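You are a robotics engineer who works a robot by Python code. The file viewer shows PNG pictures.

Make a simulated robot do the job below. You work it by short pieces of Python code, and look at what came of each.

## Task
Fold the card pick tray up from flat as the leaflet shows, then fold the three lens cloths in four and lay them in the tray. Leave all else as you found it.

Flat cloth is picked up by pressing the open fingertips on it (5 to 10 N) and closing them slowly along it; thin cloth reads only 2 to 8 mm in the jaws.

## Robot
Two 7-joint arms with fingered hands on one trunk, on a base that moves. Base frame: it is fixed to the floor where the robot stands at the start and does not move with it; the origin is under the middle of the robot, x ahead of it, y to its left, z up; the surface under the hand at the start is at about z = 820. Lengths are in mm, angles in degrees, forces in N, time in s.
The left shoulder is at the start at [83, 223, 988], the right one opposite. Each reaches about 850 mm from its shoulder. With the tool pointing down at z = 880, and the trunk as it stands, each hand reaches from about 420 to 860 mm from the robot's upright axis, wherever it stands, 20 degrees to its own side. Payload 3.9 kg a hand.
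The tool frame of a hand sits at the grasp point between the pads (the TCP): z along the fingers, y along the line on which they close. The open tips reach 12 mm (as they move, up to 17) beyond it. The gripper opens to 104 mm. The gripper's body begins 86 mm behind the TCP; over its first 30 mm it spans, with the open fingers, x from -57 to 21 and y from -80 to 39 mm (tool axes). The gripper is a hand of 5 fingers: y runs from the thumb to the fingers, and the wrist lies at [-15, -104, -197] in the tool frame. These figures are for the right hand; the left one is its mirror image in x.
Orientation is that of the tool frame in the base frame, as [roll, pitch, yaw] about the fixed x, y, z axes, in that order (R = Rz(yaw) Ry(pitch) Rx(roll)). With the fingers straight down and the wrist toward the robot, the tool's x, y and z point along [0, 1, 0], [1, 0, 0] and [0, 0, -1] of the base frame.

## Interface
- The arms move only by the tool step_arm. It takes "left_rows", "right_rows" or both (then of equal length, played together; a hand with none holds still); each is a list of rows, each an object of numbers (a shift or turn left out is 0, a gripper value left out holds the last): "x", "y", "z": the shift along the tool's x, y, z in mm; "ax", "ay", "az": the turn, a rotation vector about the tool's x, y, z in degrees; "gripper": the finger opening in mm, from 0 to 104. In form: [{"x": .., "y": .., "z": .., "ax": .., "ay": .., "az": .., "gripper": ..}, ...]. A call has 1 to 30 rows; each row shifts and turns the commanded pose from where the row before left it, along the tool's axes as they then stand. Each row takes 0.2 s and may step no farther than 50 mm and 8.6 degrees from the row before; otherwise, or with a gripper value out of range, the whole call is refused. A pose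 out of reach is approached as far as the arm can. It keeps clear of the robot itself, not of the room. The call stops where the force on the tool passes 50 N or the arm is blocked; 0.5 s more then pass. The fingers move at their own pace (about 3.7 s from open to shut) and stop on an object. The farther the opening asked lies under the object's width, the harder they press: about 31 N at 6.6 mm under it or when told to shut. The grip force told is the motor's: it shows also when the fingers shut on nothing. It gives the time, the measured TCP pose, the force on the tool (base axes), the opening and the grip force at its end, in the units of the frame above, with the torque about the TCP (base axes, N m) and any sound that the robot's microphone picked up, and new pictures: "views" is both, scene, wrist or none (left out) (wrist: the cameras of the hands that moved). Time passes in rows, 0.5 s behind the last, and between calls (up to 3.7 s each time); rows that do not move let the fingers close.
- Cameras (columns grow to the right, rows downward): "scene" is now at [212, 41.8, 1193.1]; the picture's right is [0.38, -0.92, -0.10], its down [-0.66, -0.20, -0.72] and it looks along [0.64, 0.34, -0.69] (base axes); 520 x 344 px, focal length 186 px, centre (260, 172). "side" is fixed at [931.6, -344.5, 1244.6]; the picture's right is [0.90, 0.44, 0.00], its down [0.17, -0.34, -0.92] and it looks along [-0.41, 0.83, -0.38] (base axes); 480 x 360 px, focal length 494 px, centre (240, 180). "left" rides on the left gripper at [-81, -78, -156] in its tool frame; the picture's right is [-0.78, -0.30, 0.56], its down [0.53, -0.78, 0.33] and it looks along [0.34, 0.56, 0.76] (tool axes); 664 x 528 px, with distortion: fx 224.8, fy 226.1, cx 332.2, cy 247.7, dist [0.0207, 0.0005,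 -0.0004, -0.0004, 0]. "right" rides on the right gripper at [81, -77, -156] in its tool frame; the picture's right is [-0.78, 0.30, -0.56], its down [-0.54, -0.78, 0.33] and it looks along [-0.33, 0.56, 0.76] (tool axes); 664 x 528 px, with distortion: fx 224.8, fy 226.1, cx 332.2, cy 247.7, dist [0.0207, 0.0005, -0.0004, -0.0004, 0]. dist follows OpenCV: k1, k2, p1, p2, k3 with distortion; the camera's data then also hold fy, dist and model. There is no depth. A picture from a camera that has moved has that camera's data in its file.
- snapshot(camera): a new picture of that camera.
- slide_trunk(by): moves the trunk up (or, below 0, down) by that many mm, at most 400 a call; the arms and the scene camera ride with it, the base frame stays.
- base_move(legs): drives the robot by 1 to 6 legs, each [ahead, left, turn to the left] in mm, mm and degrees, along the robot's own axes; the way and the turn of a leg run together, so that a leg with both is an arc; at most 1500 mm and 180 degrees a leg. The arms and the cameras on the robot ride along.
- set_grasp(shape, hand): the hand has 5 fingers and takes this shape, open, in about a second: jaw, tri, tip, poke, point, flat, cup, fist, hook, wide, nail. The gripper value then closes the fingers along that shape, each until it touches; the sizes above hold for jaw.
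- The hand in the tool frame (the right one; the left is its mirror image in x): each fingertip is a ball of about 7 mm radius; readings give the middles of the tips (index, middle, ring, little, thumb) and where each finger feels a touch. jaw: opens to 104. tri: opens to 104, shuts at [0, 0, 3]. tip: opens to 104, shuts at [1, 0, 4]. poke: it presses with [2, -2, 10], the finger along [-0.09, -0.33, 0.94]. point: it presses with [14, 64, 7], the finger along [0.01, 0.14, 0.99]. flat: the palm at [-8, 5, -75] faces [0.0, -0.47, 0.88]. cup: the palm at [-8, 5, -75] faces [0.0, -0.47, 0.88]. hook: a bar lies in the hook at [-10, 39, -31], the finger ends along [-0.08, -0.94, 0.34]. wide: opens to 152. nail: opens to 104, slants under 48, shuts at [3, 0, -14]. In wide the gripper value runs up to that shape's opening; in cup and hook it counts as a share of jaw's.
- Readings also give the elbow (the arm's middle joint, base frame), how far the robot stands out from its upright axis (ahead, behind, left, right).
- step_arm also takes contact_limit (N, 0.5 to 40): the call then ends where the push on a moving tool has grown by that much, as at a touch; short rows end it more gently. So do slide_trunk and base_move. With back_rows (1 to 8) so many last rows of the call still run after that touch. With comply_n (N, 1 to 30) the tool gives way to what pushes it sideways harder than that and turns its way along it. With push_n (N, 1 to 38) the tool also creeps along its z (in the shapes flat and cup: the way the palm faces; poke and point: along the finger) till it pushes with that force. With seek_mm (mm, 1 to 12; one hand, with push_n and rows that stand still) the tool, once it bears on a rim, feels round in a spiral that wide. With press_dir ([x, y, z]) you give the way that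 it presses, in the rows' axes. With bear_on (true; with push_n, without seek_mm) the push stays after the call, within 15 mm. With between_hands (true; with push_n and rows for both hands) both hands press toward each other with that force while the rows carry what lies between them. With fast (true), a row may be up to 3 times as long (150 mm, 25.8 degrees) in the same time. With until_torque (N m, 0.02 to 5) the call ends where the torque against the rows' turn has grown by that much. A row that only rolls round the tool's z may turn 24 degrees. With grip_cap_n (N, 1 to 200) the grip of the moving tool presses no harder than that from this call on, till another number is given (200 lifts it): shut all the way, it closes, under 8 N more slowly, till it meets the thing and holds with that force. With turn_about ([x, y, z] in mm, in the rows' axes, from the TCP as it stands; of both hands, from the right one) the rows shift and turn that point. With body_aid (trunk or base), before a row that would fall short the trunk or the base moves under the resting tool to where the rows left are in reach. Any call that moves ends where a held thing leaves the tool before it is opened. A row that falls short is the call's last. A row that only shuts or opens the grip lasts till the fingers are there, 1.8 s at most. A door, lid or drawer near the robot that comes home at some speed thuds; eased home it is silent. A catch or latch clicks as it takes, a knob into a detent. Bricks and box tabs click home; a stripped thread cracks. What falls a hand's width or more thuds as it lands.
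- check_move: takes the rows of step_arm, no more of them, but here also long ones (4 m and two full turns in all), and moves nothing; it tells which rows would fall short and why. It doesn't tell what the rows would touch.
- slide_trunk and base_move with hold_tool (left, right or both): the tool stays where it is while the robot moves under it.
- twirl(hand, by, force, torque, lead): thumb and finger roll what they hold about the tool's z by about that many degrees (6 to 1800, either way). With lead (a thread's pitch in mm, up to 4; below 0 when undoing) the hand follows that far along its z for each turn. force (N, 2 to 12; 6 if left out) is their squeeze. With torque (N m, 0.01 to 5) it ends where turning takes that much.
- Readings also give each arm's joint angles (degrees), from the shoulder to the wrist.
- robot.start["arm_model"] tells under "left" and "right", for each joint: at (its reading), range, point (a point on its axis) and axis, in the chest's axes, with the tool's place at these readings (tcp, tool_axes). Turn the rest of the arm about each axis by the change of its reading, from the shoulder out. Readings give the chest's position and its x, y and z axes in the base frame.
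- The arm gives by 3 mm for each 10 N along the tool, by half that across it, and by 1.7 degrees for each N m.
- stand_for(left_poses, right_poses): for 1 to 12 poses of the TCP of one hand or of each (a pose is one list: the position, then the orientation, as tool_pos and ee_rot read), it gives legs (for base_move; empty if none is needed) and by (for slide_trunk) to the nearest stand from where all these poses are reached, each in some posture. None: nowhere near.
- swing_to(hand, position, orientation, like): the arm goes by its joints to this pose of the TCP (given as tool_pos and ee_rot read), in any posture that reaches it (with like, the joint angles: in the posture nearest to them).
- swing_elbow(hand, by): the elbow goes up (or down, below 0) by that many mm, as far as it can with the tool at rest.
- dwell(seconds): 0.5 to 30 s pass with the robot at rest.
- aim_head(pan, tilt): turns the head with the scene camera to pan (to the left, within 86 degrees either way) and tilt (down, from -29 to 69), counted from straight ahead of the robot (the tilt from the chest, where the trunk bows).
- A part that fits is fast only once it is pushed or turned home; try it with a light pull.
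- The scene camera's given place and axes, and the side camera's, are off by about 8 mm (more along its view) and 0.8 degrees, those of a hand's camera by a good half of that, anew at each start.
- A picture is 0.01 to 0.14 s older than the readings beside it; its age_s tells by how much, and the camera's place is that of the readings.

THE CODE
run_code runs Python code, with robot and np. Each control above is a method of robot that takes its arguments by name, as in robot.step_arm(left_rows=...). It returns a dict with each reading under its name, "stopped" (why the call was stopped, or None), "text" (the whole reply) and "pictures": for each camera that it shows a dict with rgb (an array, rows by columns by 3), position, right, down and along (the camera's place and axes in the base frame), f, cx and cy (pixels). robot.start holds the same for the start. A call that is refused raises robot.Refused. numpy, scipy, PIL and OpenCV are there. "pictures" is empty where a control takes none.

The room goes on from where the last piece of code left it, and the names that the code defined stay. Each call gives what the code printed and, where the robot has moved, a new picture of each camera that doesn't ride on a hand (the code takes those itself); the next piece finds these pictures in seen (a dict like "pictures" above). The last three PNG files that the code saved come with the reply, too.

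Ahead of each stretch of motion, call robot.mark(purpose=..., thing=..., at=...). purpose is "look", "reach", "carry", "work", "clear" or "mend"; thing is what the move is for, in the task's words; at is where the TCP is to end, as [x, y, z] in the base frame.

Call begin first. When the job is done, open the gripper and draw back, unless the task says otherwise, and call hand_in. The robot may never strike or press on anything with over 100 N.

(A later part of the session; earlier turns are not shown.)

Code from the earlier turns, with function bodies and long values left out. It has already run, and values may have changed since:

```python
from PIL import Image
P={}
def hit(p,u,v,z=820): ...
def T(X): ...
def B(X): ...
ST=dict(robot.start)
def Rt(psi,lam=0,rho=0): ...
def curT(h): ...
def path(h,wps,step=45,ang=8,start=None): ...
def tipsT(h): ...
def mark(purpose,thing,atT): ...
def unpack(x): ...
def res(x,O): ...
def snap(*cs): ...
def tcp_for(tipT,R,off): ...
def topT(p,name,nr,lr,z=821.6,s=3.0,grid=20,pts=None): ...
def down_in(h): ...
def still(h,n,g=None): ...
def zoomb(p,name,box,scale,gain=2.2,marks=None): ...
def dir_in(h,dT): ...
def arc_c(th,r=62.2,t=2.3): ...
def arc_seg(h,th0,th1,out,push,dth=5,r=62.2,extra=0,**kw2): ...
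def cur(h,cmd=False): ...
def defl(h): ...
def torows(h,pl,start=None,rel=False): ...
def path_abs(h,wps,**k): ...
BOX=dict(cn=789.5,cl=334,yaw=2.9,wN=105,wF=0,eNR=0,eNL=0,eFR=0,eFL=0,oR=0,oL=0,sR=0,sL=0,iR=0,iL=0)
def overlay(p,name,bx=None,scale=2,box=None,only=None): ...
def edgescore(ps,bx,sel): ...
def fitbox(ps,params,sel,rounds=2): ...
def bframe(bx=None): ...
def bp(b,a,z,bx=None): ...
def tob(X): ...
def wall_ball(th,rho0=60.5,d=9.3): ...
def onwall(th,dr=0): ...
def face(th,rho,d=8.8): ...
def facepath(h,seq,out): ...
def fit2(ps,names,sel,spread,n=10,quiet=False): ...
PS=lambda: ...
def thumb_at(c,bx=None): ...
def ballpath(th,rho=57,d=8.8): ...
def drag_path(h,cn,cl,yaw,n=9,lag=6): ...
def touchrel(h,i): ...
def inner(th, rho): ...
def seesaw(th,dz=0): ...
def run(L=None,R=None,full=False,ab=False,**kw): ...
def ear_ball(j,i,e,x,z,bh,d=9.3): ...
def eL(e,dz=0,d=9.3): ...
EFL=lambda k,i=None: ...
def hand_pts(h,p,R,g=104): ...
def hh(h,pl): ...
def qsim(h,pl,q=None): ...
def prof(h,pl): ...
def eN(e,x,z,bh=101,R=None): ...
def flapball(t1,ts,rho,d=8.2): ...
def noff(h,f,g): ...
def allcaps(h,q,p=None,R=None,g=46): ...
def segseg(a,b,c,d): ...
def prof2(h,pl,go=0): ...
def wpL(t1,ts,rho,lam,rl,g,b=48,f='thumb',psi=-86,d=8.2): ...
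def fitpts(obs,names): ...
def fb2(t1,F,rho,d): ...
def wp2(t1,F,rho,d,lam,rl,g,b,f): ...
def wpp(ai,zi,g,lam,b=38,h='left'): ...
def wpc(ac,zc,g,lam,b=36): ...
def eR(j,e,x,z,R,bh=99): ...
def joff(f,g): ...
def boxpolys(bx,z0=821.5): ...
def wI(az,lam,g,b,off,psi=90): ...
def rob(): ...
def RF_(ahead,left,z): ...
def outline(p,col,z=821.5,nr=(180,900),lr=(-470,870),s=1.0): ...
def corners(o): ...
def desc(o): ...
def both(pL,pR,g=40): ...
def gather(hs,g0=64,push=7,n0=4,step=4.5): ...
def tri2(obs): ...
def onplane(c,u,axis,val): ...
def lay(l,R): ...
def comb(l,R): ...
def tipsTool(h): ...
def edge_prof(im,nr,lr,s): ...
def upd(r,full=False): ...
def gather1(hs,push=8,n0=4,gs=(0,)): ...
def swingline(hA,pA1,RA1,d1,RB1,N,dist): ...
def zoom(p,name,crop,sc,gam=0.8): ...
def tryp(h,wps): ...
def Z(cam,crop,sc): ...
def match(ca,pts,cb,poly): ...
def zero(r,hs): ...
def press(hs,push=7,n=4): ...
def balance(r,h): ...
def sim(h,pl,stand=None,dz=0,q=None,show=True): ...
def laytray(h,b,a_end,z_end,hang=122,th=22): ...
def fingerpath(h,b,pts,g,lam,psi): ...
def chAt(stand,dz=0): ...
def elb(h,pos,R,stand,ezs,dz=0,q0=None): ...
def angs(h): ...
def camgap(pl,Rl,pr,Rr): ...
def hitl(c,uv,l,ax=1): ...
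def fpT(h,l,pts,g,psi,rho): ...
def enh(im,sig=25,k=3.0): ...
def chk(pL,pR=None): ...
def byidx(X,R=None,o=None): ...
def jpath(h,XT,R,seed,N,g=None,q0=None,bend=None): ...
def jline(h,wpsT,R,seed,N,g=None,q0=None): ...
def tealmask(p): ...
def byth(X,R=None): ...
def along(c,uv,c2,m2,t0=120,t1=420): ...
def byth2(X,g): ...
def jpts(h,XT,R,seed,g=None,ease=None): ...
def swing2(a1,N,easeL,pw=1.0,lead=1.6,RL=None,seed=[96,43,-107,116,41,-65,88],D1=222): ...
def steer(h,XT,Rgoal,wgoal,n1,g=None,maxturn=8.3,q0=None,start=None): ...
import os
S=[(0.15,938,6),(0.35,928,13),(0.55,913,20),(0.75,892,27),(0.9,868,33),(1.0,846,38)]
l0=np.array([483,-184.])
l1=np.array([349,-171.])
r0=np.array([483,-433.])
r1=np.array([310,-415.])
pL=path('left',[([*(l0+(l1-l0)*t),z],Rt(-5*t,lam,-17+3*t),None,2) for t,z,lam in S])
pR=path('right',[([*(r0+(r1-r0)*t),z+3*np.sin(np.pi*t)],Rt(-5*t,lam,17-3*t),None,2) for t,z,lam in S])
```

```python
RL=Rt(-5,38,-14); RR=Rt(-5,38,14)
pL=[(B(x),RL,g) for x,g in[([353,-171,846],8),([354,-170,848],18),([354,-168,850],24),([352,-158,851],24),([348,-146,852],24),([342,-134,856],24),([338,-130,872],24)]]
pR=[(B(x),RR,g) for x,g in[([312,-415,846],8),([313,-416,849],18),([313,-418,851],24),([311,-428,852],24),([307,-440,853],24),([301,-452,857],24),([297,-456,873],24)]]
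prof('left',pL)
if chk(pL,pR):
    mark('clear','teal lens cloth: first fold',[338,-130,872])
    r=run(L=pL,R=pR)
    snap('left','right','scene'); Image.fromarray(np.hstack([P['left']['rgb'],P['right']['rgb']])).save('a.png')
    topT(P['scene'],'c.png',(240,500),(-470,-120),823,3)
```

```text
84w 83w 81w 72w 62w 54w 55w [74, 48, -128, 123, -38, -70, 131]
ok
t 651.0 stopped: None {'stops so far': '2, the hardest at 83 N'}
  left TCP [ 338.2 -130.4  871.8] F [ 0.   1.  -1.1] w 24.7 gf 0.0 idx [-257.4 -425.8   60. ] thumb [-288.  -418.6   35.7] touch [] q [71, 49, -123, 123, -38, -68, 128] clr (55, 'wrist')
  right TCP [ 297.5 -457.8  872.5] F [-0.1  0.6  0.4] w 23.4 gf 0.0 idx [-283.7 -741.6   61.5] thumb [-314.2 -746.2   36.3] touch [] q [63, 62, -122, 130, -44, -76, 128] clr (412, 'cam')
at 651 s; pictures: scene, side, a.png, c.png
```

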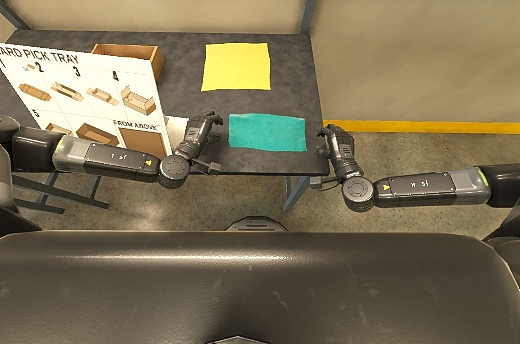

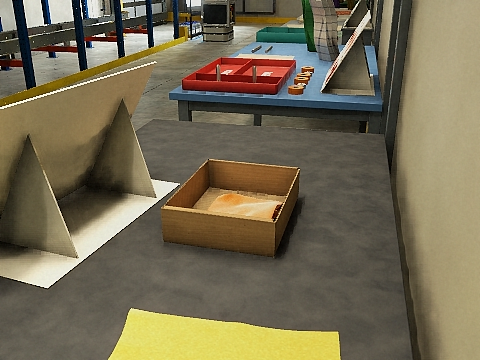

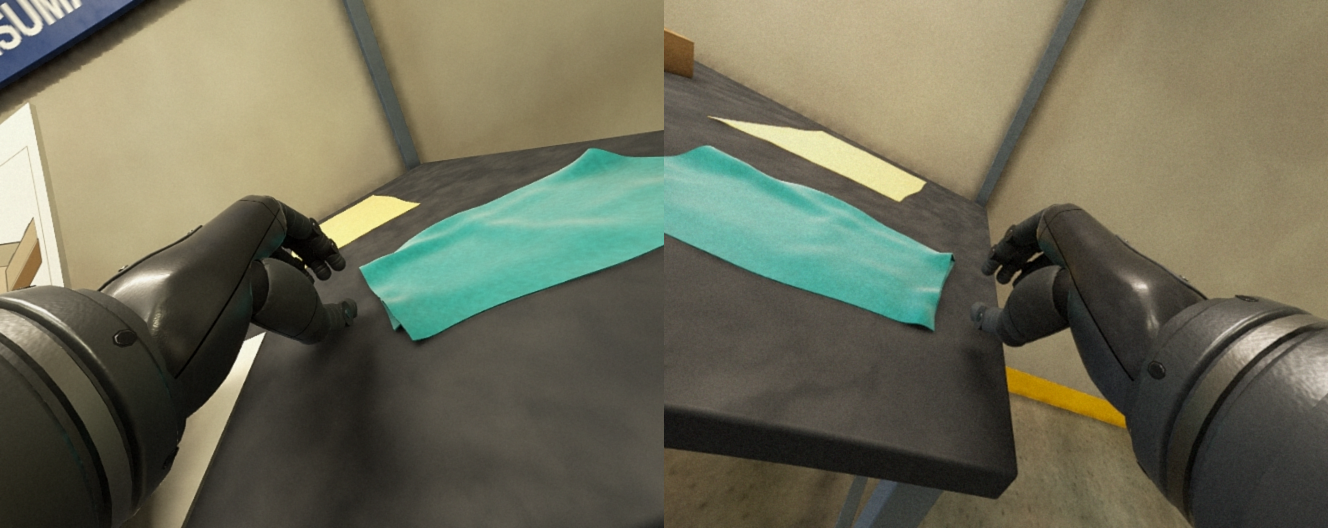

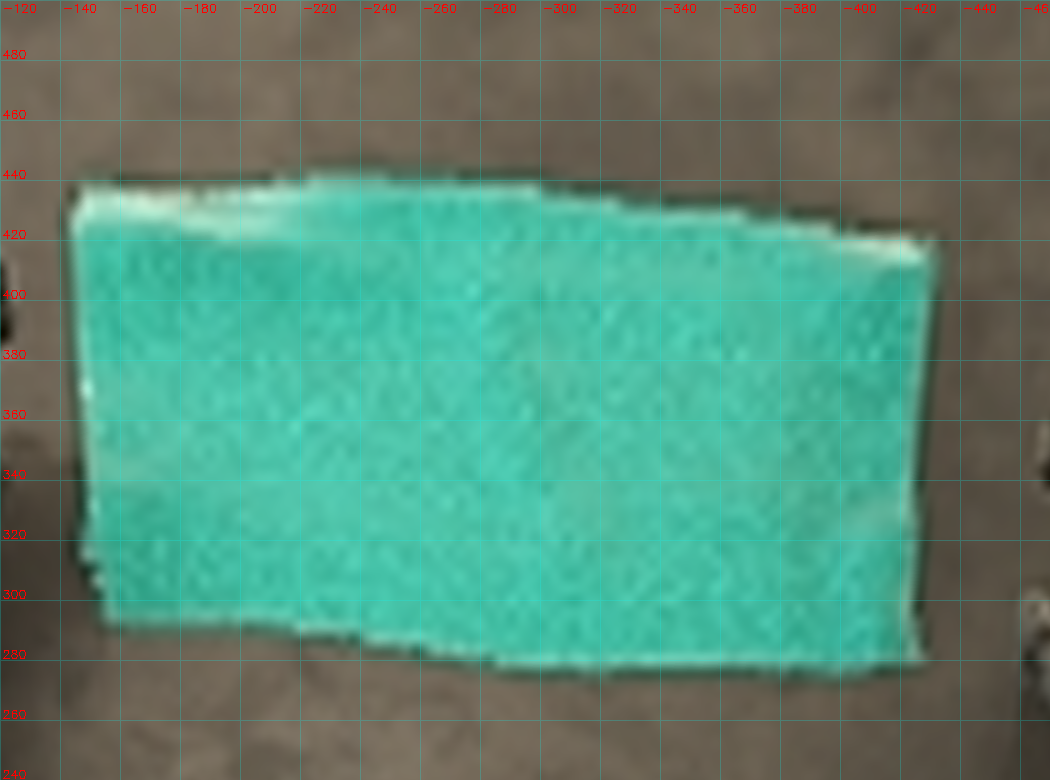

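```python
print('left crest',tri2([('left',(360,267)),('right',(45,145))]),'right crest',tri2([('left',(590,148)),('right',(288,253))]))
print('near left',T(hit(P['left'],414,341,824)),'near right',T(hit(P['right'],270,331,824)),'low left',T(hit(P['left'],394,330,823)))
zoom(P['left'],'a.png',(340,130,664,360),3.3,0.7); zoom(P['right'],'b.png',(0,130,324,360),3.3,0.7)
```

```text
left crest (array([ 414.6, -156.3,  839.6]), [0.6, 0.6]) right crest (array([ 407.3, -425.7,  839.9]), [1.1, 1.1])
near left [ 300.7 -164.5  824. ] near right [ 282.8 -432.   824. ] low left [ 319.9 -155.8  823. ]
at 651 s; pictures: a.png, b.png
```

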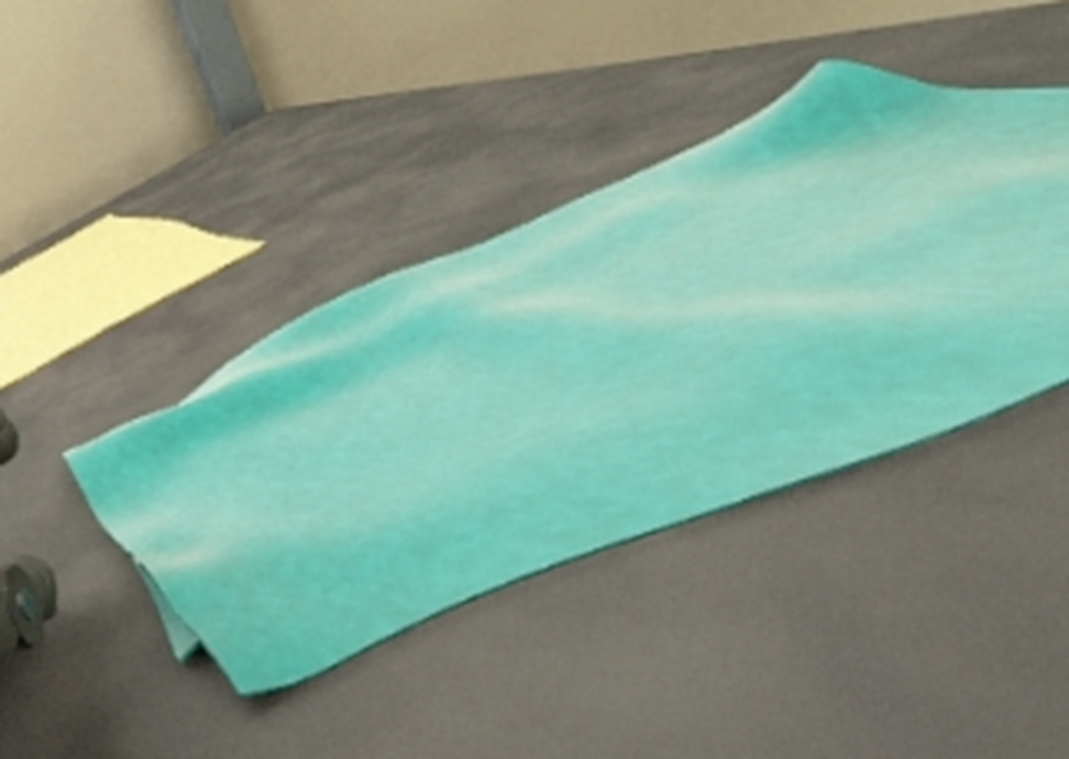

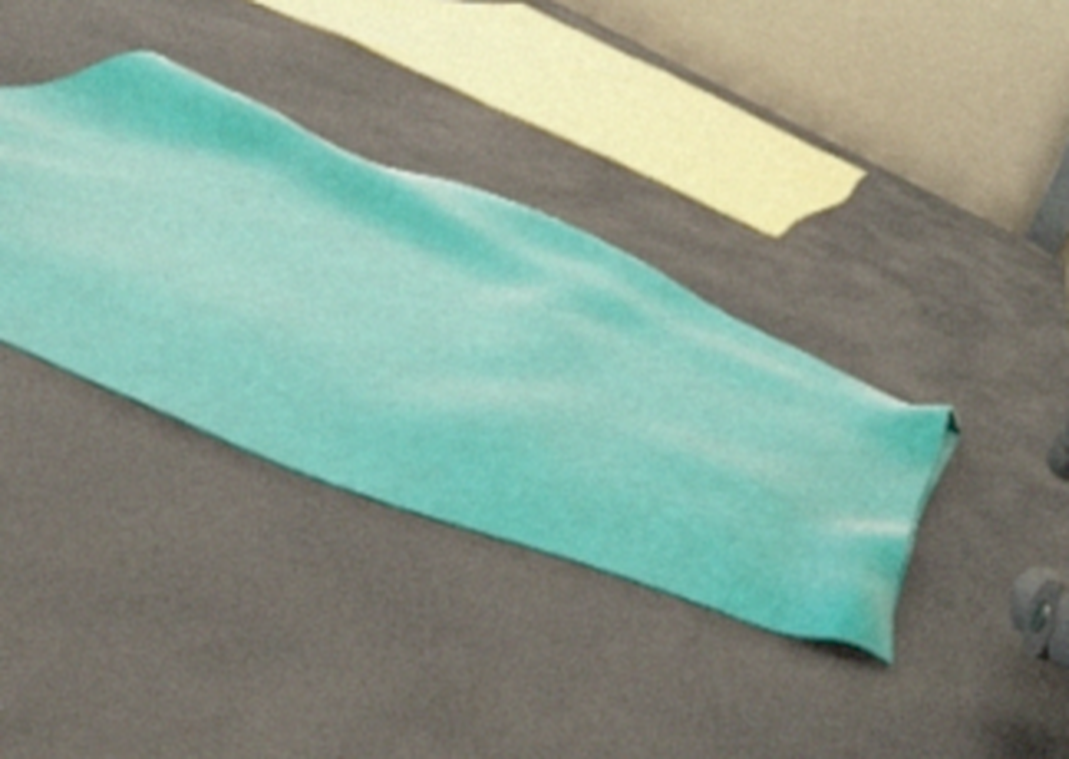

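```python
def tipP(h,X,R,i=1): return B(X)-R@np.array(ST[h+'_fingertips'][i],float)
RL=Rt(-3,-6,-7); RR=Rt(-3,-6,7)
pL=path('left',[(T(tipP('left',[385,-180,875],RL)),RL,None,6)])+[(tipP('left',[n,-184,z],RL),RL,None) for n,z in[(397,853),(405,843),(412,838),(420,834),(428,831.5),(434,830)]]
pR=path('right',[(T(tipP('right',[385,-412,875],RR)),RR,None,6)])+[(tipP('right',[n,-408,z],RR),RR,None) for n,z in[(398,853),(403,844),(407,838),(411,834),(415,831.5),(418,830)]]
prof('left',pL); print([round(camgap(a[0],a[1],b[0],b[1])) for a,b in zip(pL,pR)])
if chk(pL,pR):
    mark('work','teal lens cloth: crease the first fold',T(pL[-1][0]))
    r=run(L=pL,R=pR)
    snap('left','right','scene'); Image.fromarray(np.hstack([P['left']['rgb'],P['right']['rgb']])).save('a.png')
    topT(P['scene'],'c.png',(240,500),(-470,-120),823,3)
```

```text
63w 72w 81w 90w 94f 87f 75f 68f 63f 58f 54f 51f [90, 25, -120, 94, 51, -47, 92]
[222, 196, 169, 142, 116, 89, 81, 81, 81, 81, 81, 81]
ok
t 654.7 stopped: None {'stops so far': '2, the hardest at 83 N'}
  left TCP [ 415.  -193.6  837.4] F [ 0.9 -0.2  0.5] w 24.7 gf 0.2 idx [-175.6 -484.9   11. ] thumb [-214.7 -478.7   15.2] touch [] q [90, 25, -120, 95, 50, -47, 93] clr (51, 'fore')
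  right TCP [ 399.7 -396.3  837.6] F [-0.2  0.3  0.2] w 23.1 gf 0.2 idx [-181.8 -675.6   11.6] thumb [-221.1 -681.3   15.1] touch [] q [87, 40, -115, 103, 45, -52, 92] clr (296, 'cam')
at 655 s; pictures: scene, side, a.png, c.png
```

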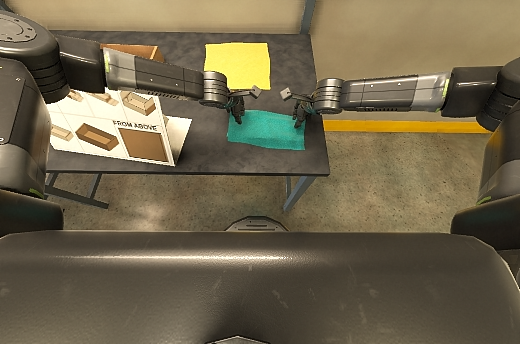

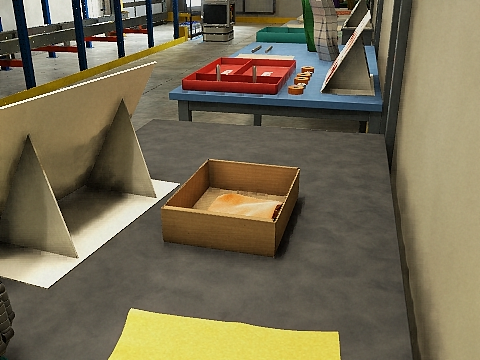

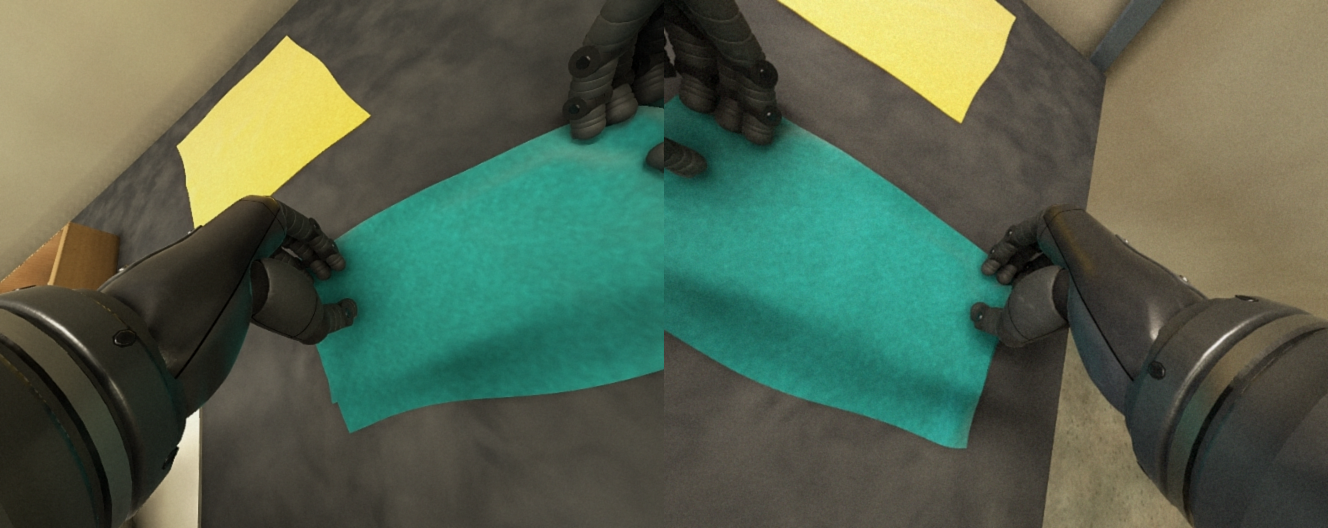

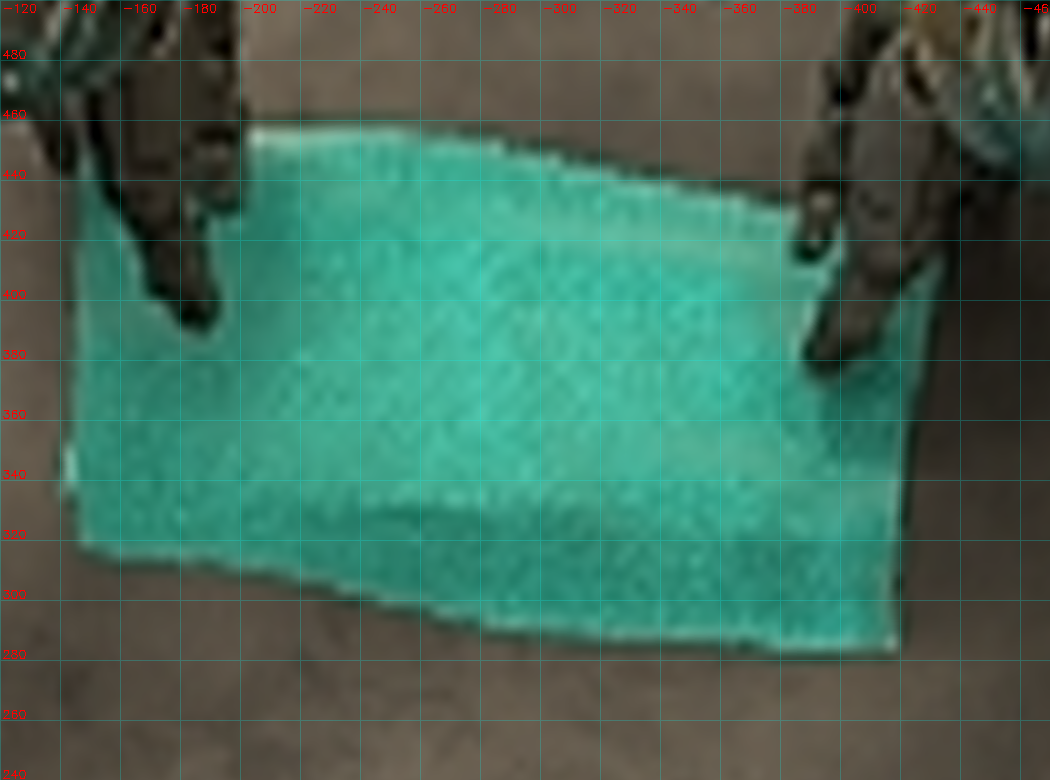

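```python
pR=path('right',[([395,-410,885],Rt(0,-4,9),None,2),([360,-470,1040],Rt(18,8,15),30),([340,-480,1190],Rt(30,15,15),30)])
pL=path('left',[([410,-197,872],Rt(-6,-5,-7),30,2),([392,-215,900],Rt(-35,-3,-4),42),([372,-262,900],Rt(-72,-1,0),48),([363,-290,872],Rt(-96,-0.9,0),48)])
print(len(pL),len(pR)); prof('left',pL); prof('right',pR); both(pL,pR,48)
if chk(pL,pR):
    mark('reach','teal lens cloth: second fold',[363,-290,872])
    r=run(L=pL,R=pR)
    snap('left','right','scene'); Image.fromarray(np.hstack([P['left']['rgb'],P['right']['rgb']])).save('a.png')
    topT(P['left'],'b.png',(260,490),(-460,-120),824,3.2); topT(P['right'],'c.png',(260,490),(-460,-120),824,3.2)
```

```text
15 10
55f 61f 63f 64f 66f 68f 69f 70f 70f 69f 66f 59f 54f 50f 48f [85, 18, -106, 80, 116, -44, -50]
305c 316c 348c 382c 418c 451p 456p 465p 476p 490p [126, 75, -103, 115, 110, -51, 14]
hands (24, 'cam-cam')
ok
t 658.6 stopped: None {'stops so far': '2, the hardest at 83 N'}
  left TCP [ 363.2 -290.4  871.4] F [ 1.1 -0.6  0. ] w 46.8 gf 0.1 idx [-249.7 -608.5   45.4] thumb [-240.1 -545.3   47. ] touch [] q [84, 18, -105, 79, 115, -45, -49] clr (47, 'fore')
  right TCP [ 340.7 -480.2 1190.7] F [ 0.4  0.2 -0.1] w 27.6 gf 0.1 idx [-241.  -750.5  372.1] thumb [-273.5 -778.5  361.1] touch [] q [125, 75, -102, 115, 110, -52, 15] clr (491, 'palm')
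at 659 s; pictures: scene, side, a.png, b.png, c.png
```

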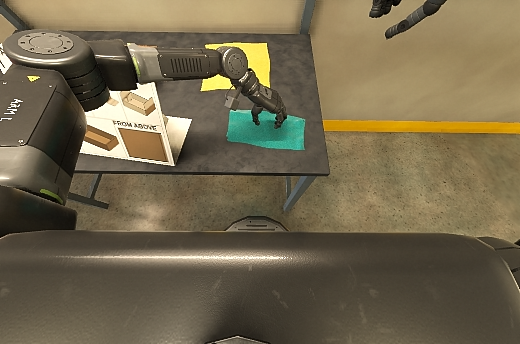

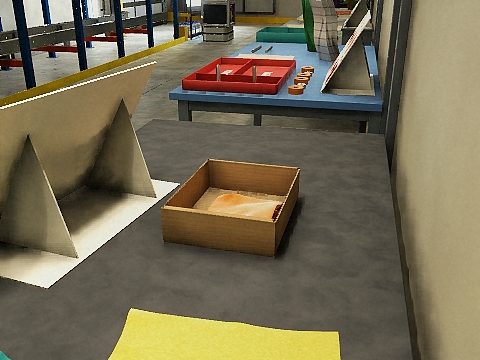

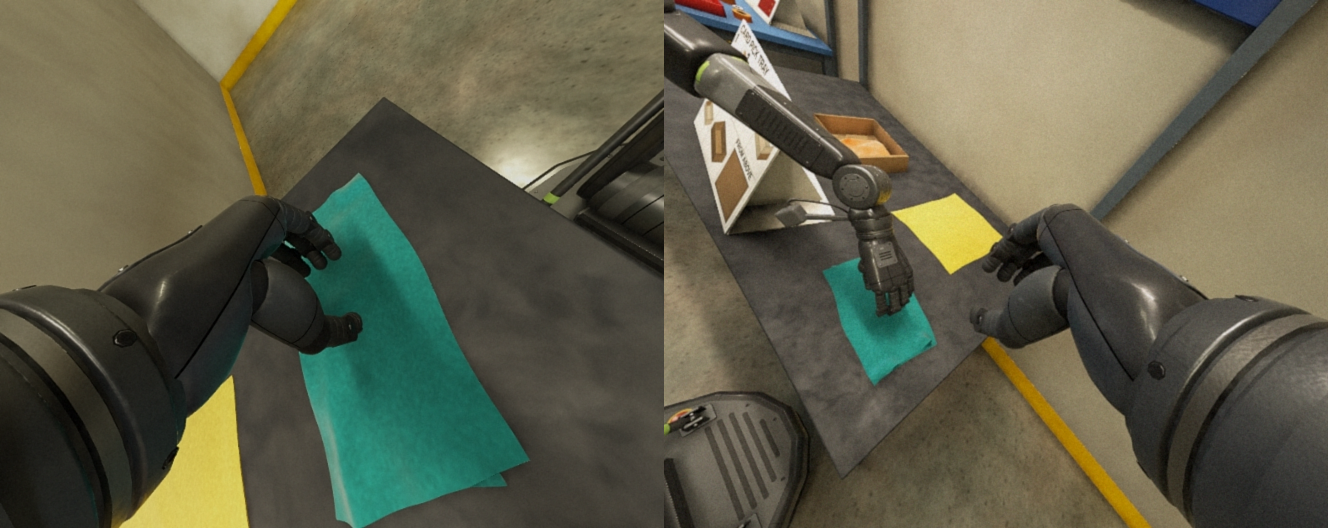

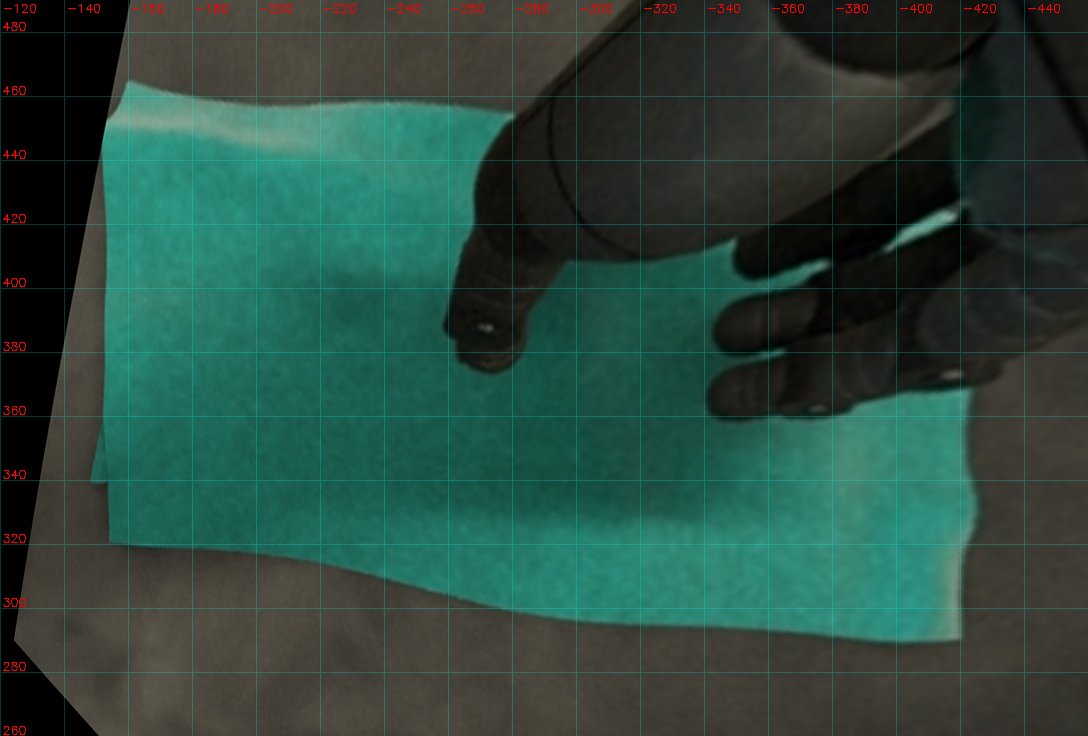

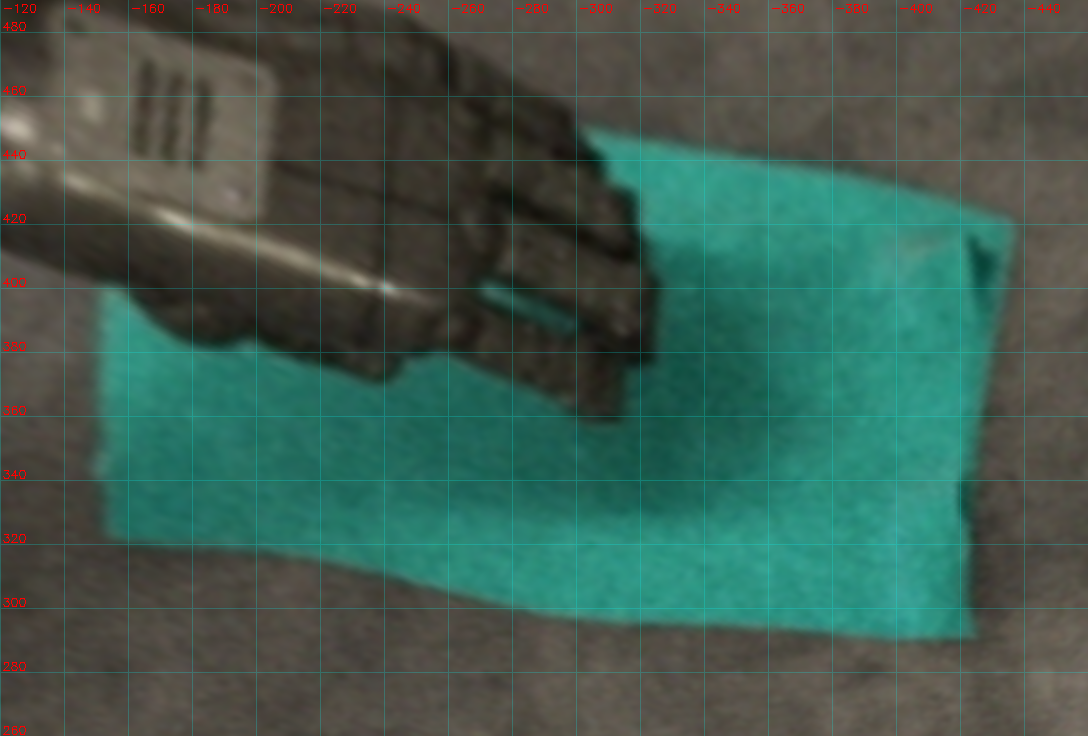

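```python
R0=Rt(-96,-0.5,0)
pL=path('left',[([366,-289,852],R0,48),([366,-289,841],R0,48,2)])+[(B([366,-289,841]),R0,48)]*2
prof('left',pL)
mark('reach','teal lens cloth: second fold',[366,-289,833])
r=run(L=pL); zero(r,['left'])
r=press(['left'],8,4)
```

```text
40f 40f 40f 40f 40f [80, 18, -105, 76, 115, -44, -54]
t 659.8 stopped: None {'stops so far': '2, the hardest at 83 N'}
  left TCP [ 366.4 -288.3  841.7] F [ 0.5  0.1 -0.3] w 46.8 gf 0.1 idx [-246.8 -606.1   15.8] thumb [-236.5 -543.1   17. ] touch [] q [80, 18, -104, 76, 114, -44, -53] clr (40, 'fore')
t 661.2 stopped: None {'stops so far': '2, the hardest at 83 N'}
  left TCP [ 366.6 -289.3  833. ] F [-0.   0.8  9.7] w 47.6 gf 0.0 idx [-246.1 -605.5    7.3] thumb [-236.3 -544.     8.1] touch [] q [79, 17, -104, 75, 114, -44, -55] clr (40, 'fore')
left F tool [ -0.5  -0.7 -10. ] centre of load x,y -4.3 16.3
[[ 357.6 -318.1  828.8]
 [ 374.8 -320.6  829.3]
 [ 370.  -257.1  829.6]]
at 661 s; pictures: scene, side
```

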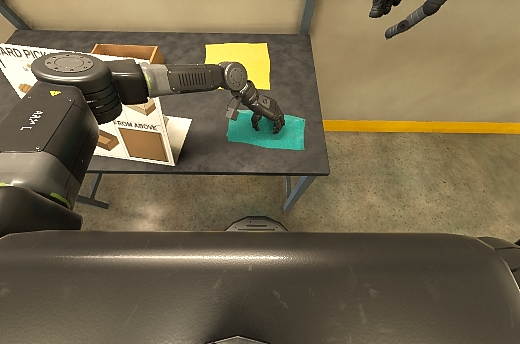

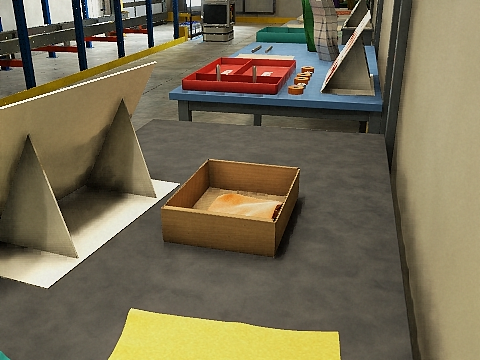

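```python
mark('work','teal lens cloth: second fold',[366,-289,833])
r=robot.step_arm(left_rows=[{'ax':-0.55},{'x':0},{'gripper':0},{'x':0},{'x':0}],push_n=8,grip_cap_n=16); upd(r)
print(r['time'],r['stopped'],curT('left'),r['left_width'],r['left_finger_force'],r['left_wrist_force'],r['left_fingertips'])
snap('left','right','scene')
Image.fromarray(np.hstack([P['left']['rgb'],P['right']['rgb']])).save('a.png')
topT(P['left'],'b.png',(260,490),(-460,-120),824,3.2); topT(P['right'],'c.png',(260,490),(-460,-120),824,3.2)
```

```text
664.7 None [ 367.9 -289.2  833.7] 0.0 16.0 [1.6, 0.8, 8.6] [[-2.0, 3.9, 3.9], [11.7, 2.9, 3.6], [28.0, 0.0, 0.6], [41.2, 1.7, -11.9], [1.2, -10.1, 4.3]]
at 665 s; pictures: scene, side, a.png, b.png, c.png
```

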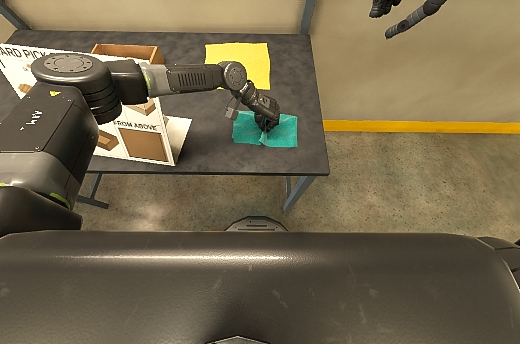

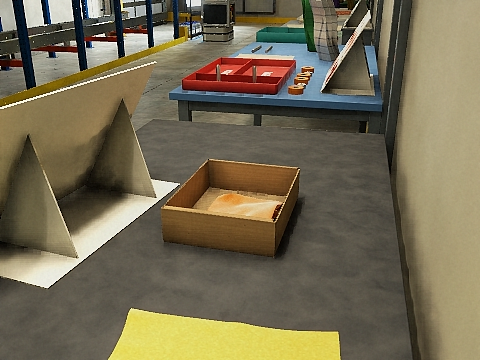

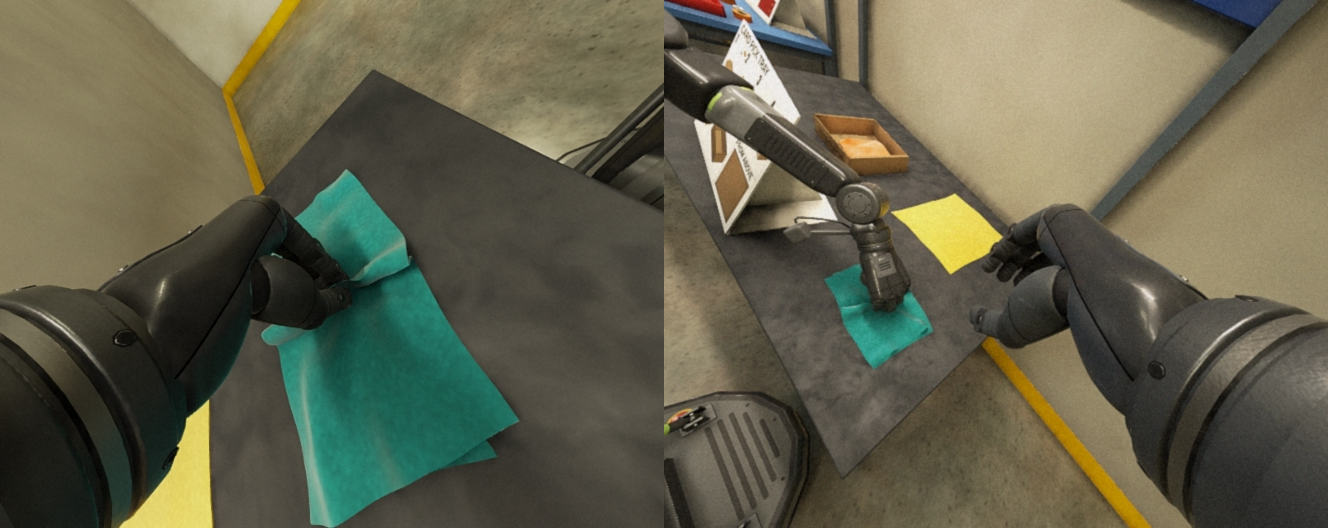

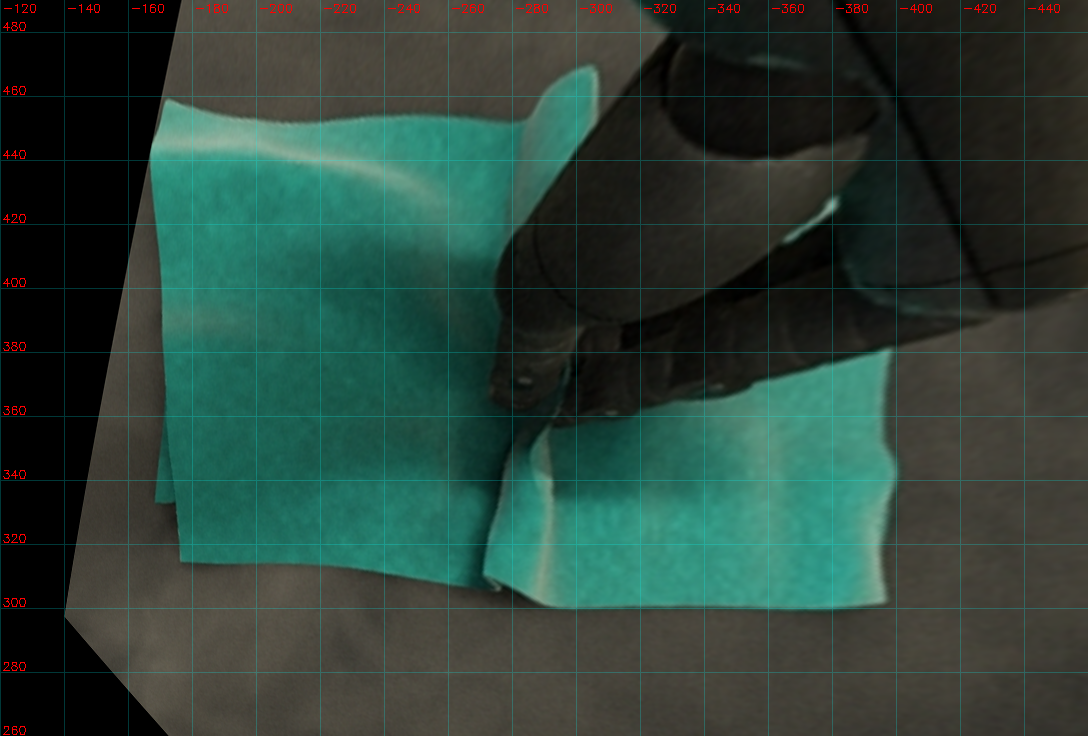

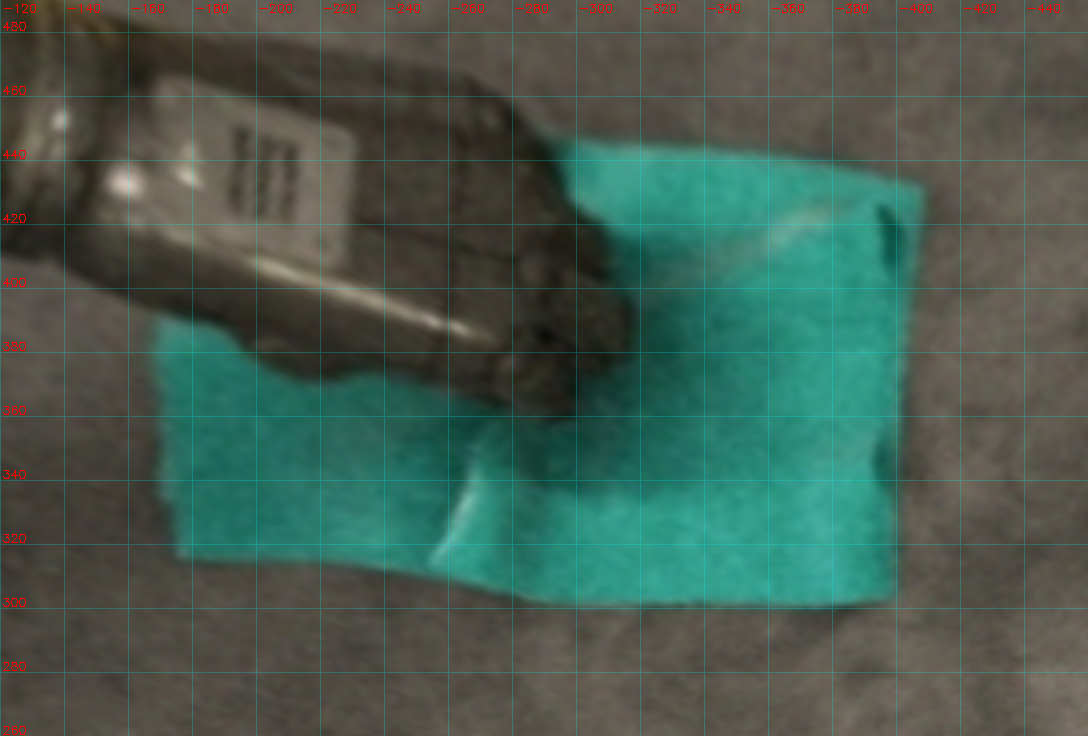

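```python
R0=Rt(-95,0,0)
pL=path('left',[([368,-289,850],R0,None,2),([368,-290,900],R0,None,4),([368,-290,985],R0,None,6)])
mark('work','teal lens cloth: second fold',[368,-290,985])
r=run(L=pL,ab=True,grip_cap_n=12)
snap('left','right','scene')
Image.fromarray(np.hstack([P['left']['rgb'],P['right']['rgb']])).save('a.png')
zoom(P['scene'],'b.png',(220,50,320,150),8); zoom(P['left'],'c.png',(260,200,480,420),4.5,0.7)
```

```text
t 667.6 stopped: None {'stops so far': '2, the hardest at 83 N'}
  left TCP [ 367.7 -289.1  982.8] F [ 1.2 -0.2 -0.4] w 0.0 gf 12.0 idx [-244.3 -580.2  156.3] thumb [-237.4 -566.2  157.5] touch [] q [94, 21, -98, 84, 118, -53, -43] clr (95, 'fore')
at 668 s; pictures: scene, side, a.png, b.png, c.png
```

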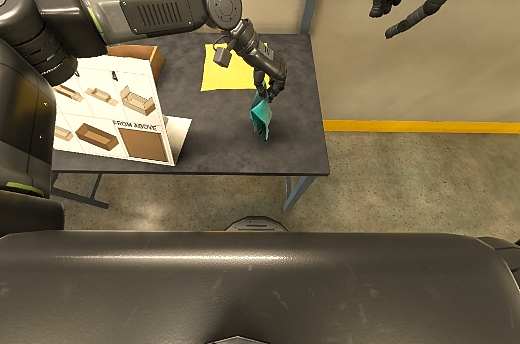

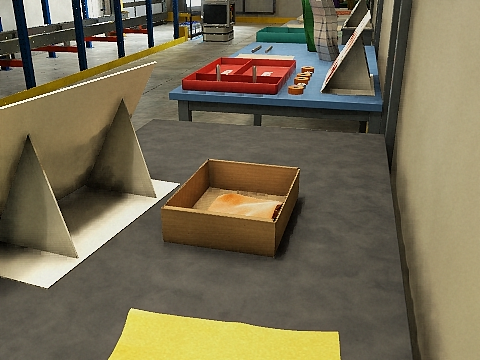

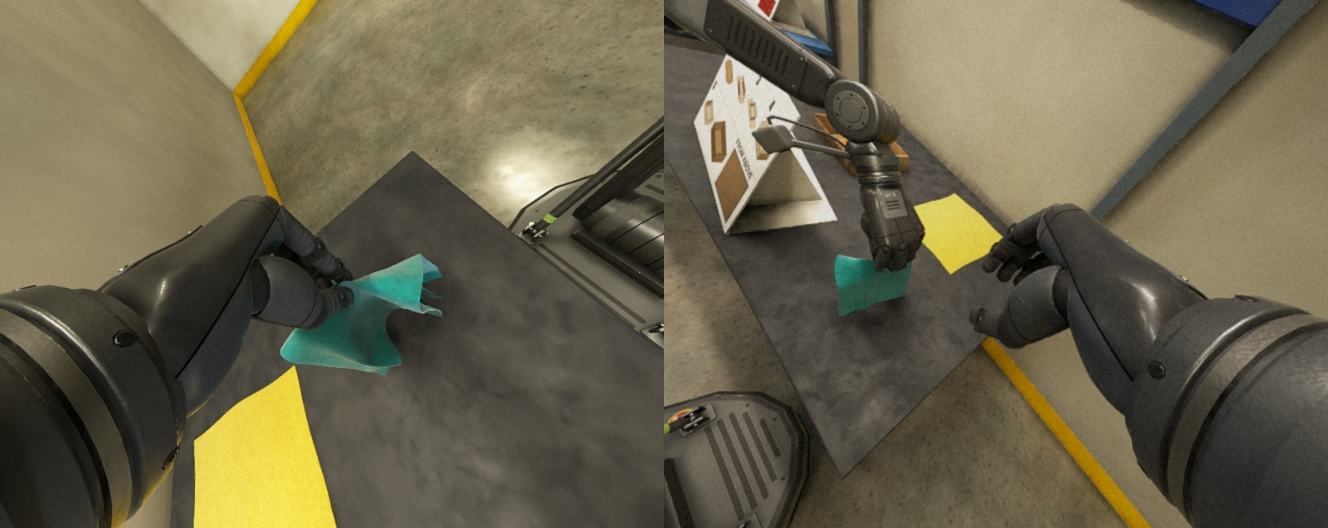

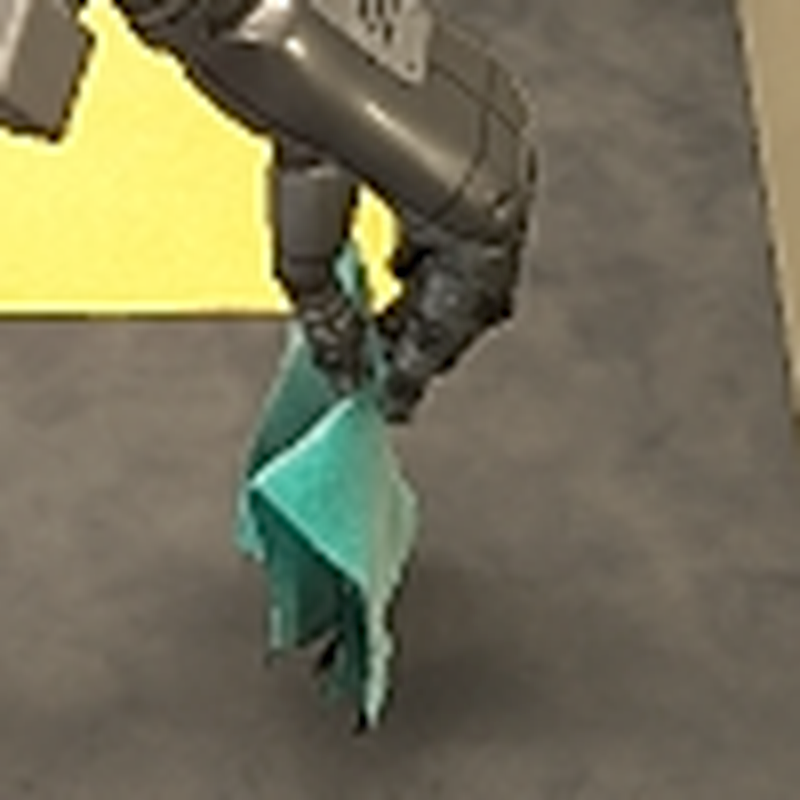

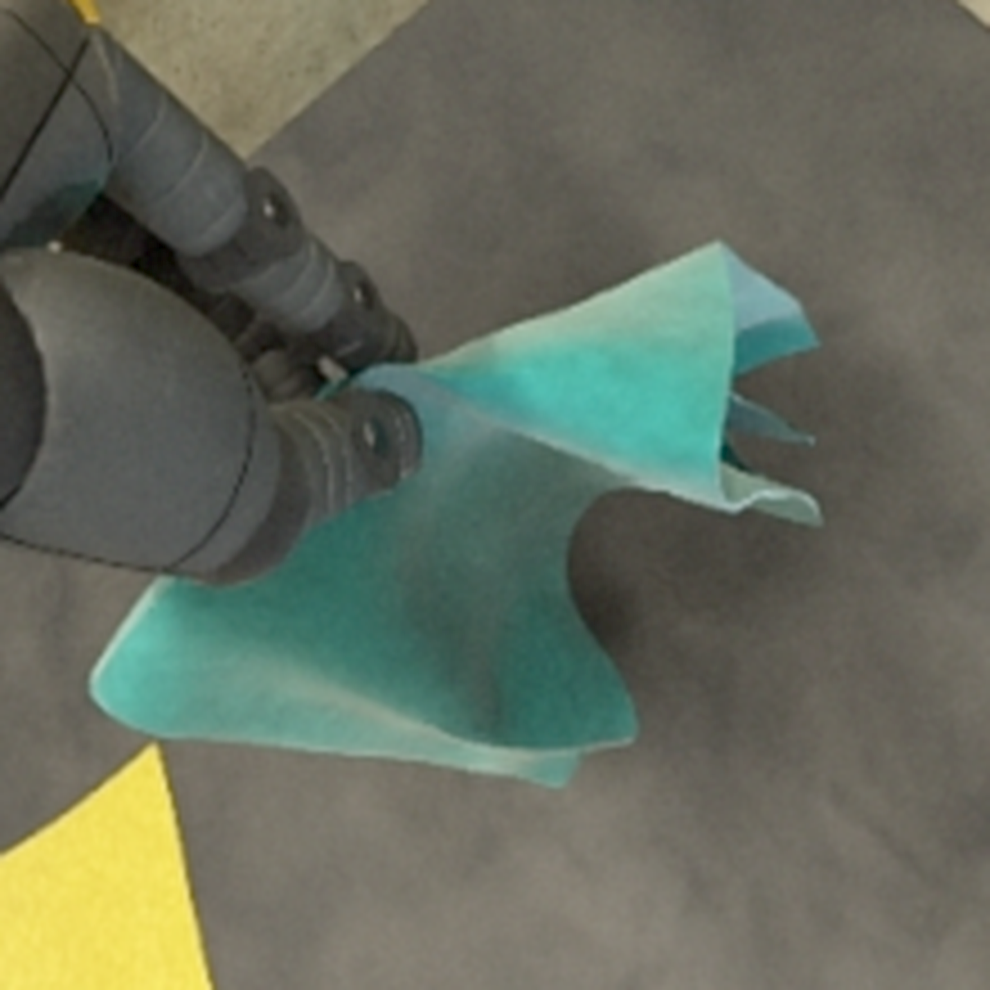

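```python
snap('left','right','scene')
zoom(P['right'],'a.png',(160,230,280,330),8,0.7); zoom(P['scene'],'b.png',(240,75,290,150),13,0.7); zoom(P['left'],'c.png',(260,200,480,420),4.5,0.7)
zl=Z('left',(260,200,480,420),4.5); zs=Z('scene',(220,50,320,150),8)
for nm,a,b in[('Lfar',(635,738),(237,545)),('Lnear',(820,522),(270,660)),('Rnear',(820,345),(375,725)),('mid',(812,442),(325,695)),('ridge near',(725,508),(250,488)),('ridge far',(92,680),(348,243))]: print(nm,tri2([zl(*a),zs(*b)]))
print(rob(),BOX)
```

```text
Lfar (array([ 387. , -227.5,  863.6]), [3.1, 3.1])
Lnear (array([ 319.9, -244.1,  874.9]), [4.4, 4.4])
Rnear (array([ 296.7, -284.5,  860.2]), [0.7, 0.7])
mid (array([ 312.2, -264.9,  859.7]), [2.0, 2.0])
ridge near (array([ 320.8, -237. ,  976.9]), [2.9, 2.9])
ridge far (array([ 437.7, -270.9,  980.2]), [3.1, 3.1])
(np.float64(-94.1), np.float64(-256.9), 0.5) {'cn': 629.14, 'cl': 276.44, 'yaw': -2.43, 'wN': 87.24, 'wF': 87.84, 'eNR': 88, 'eNL': 90, 'eFR': 88, 'eFL': 90, 'oR': 90, 'oL': 90, 'sR': 90, 'sL': 90, 'iR': 90, 'iL': 90, 'tip': 0, 'tip2': 0, 'pitch': 0}
at 670 s; pictures: a.png, b.png, c.png
```

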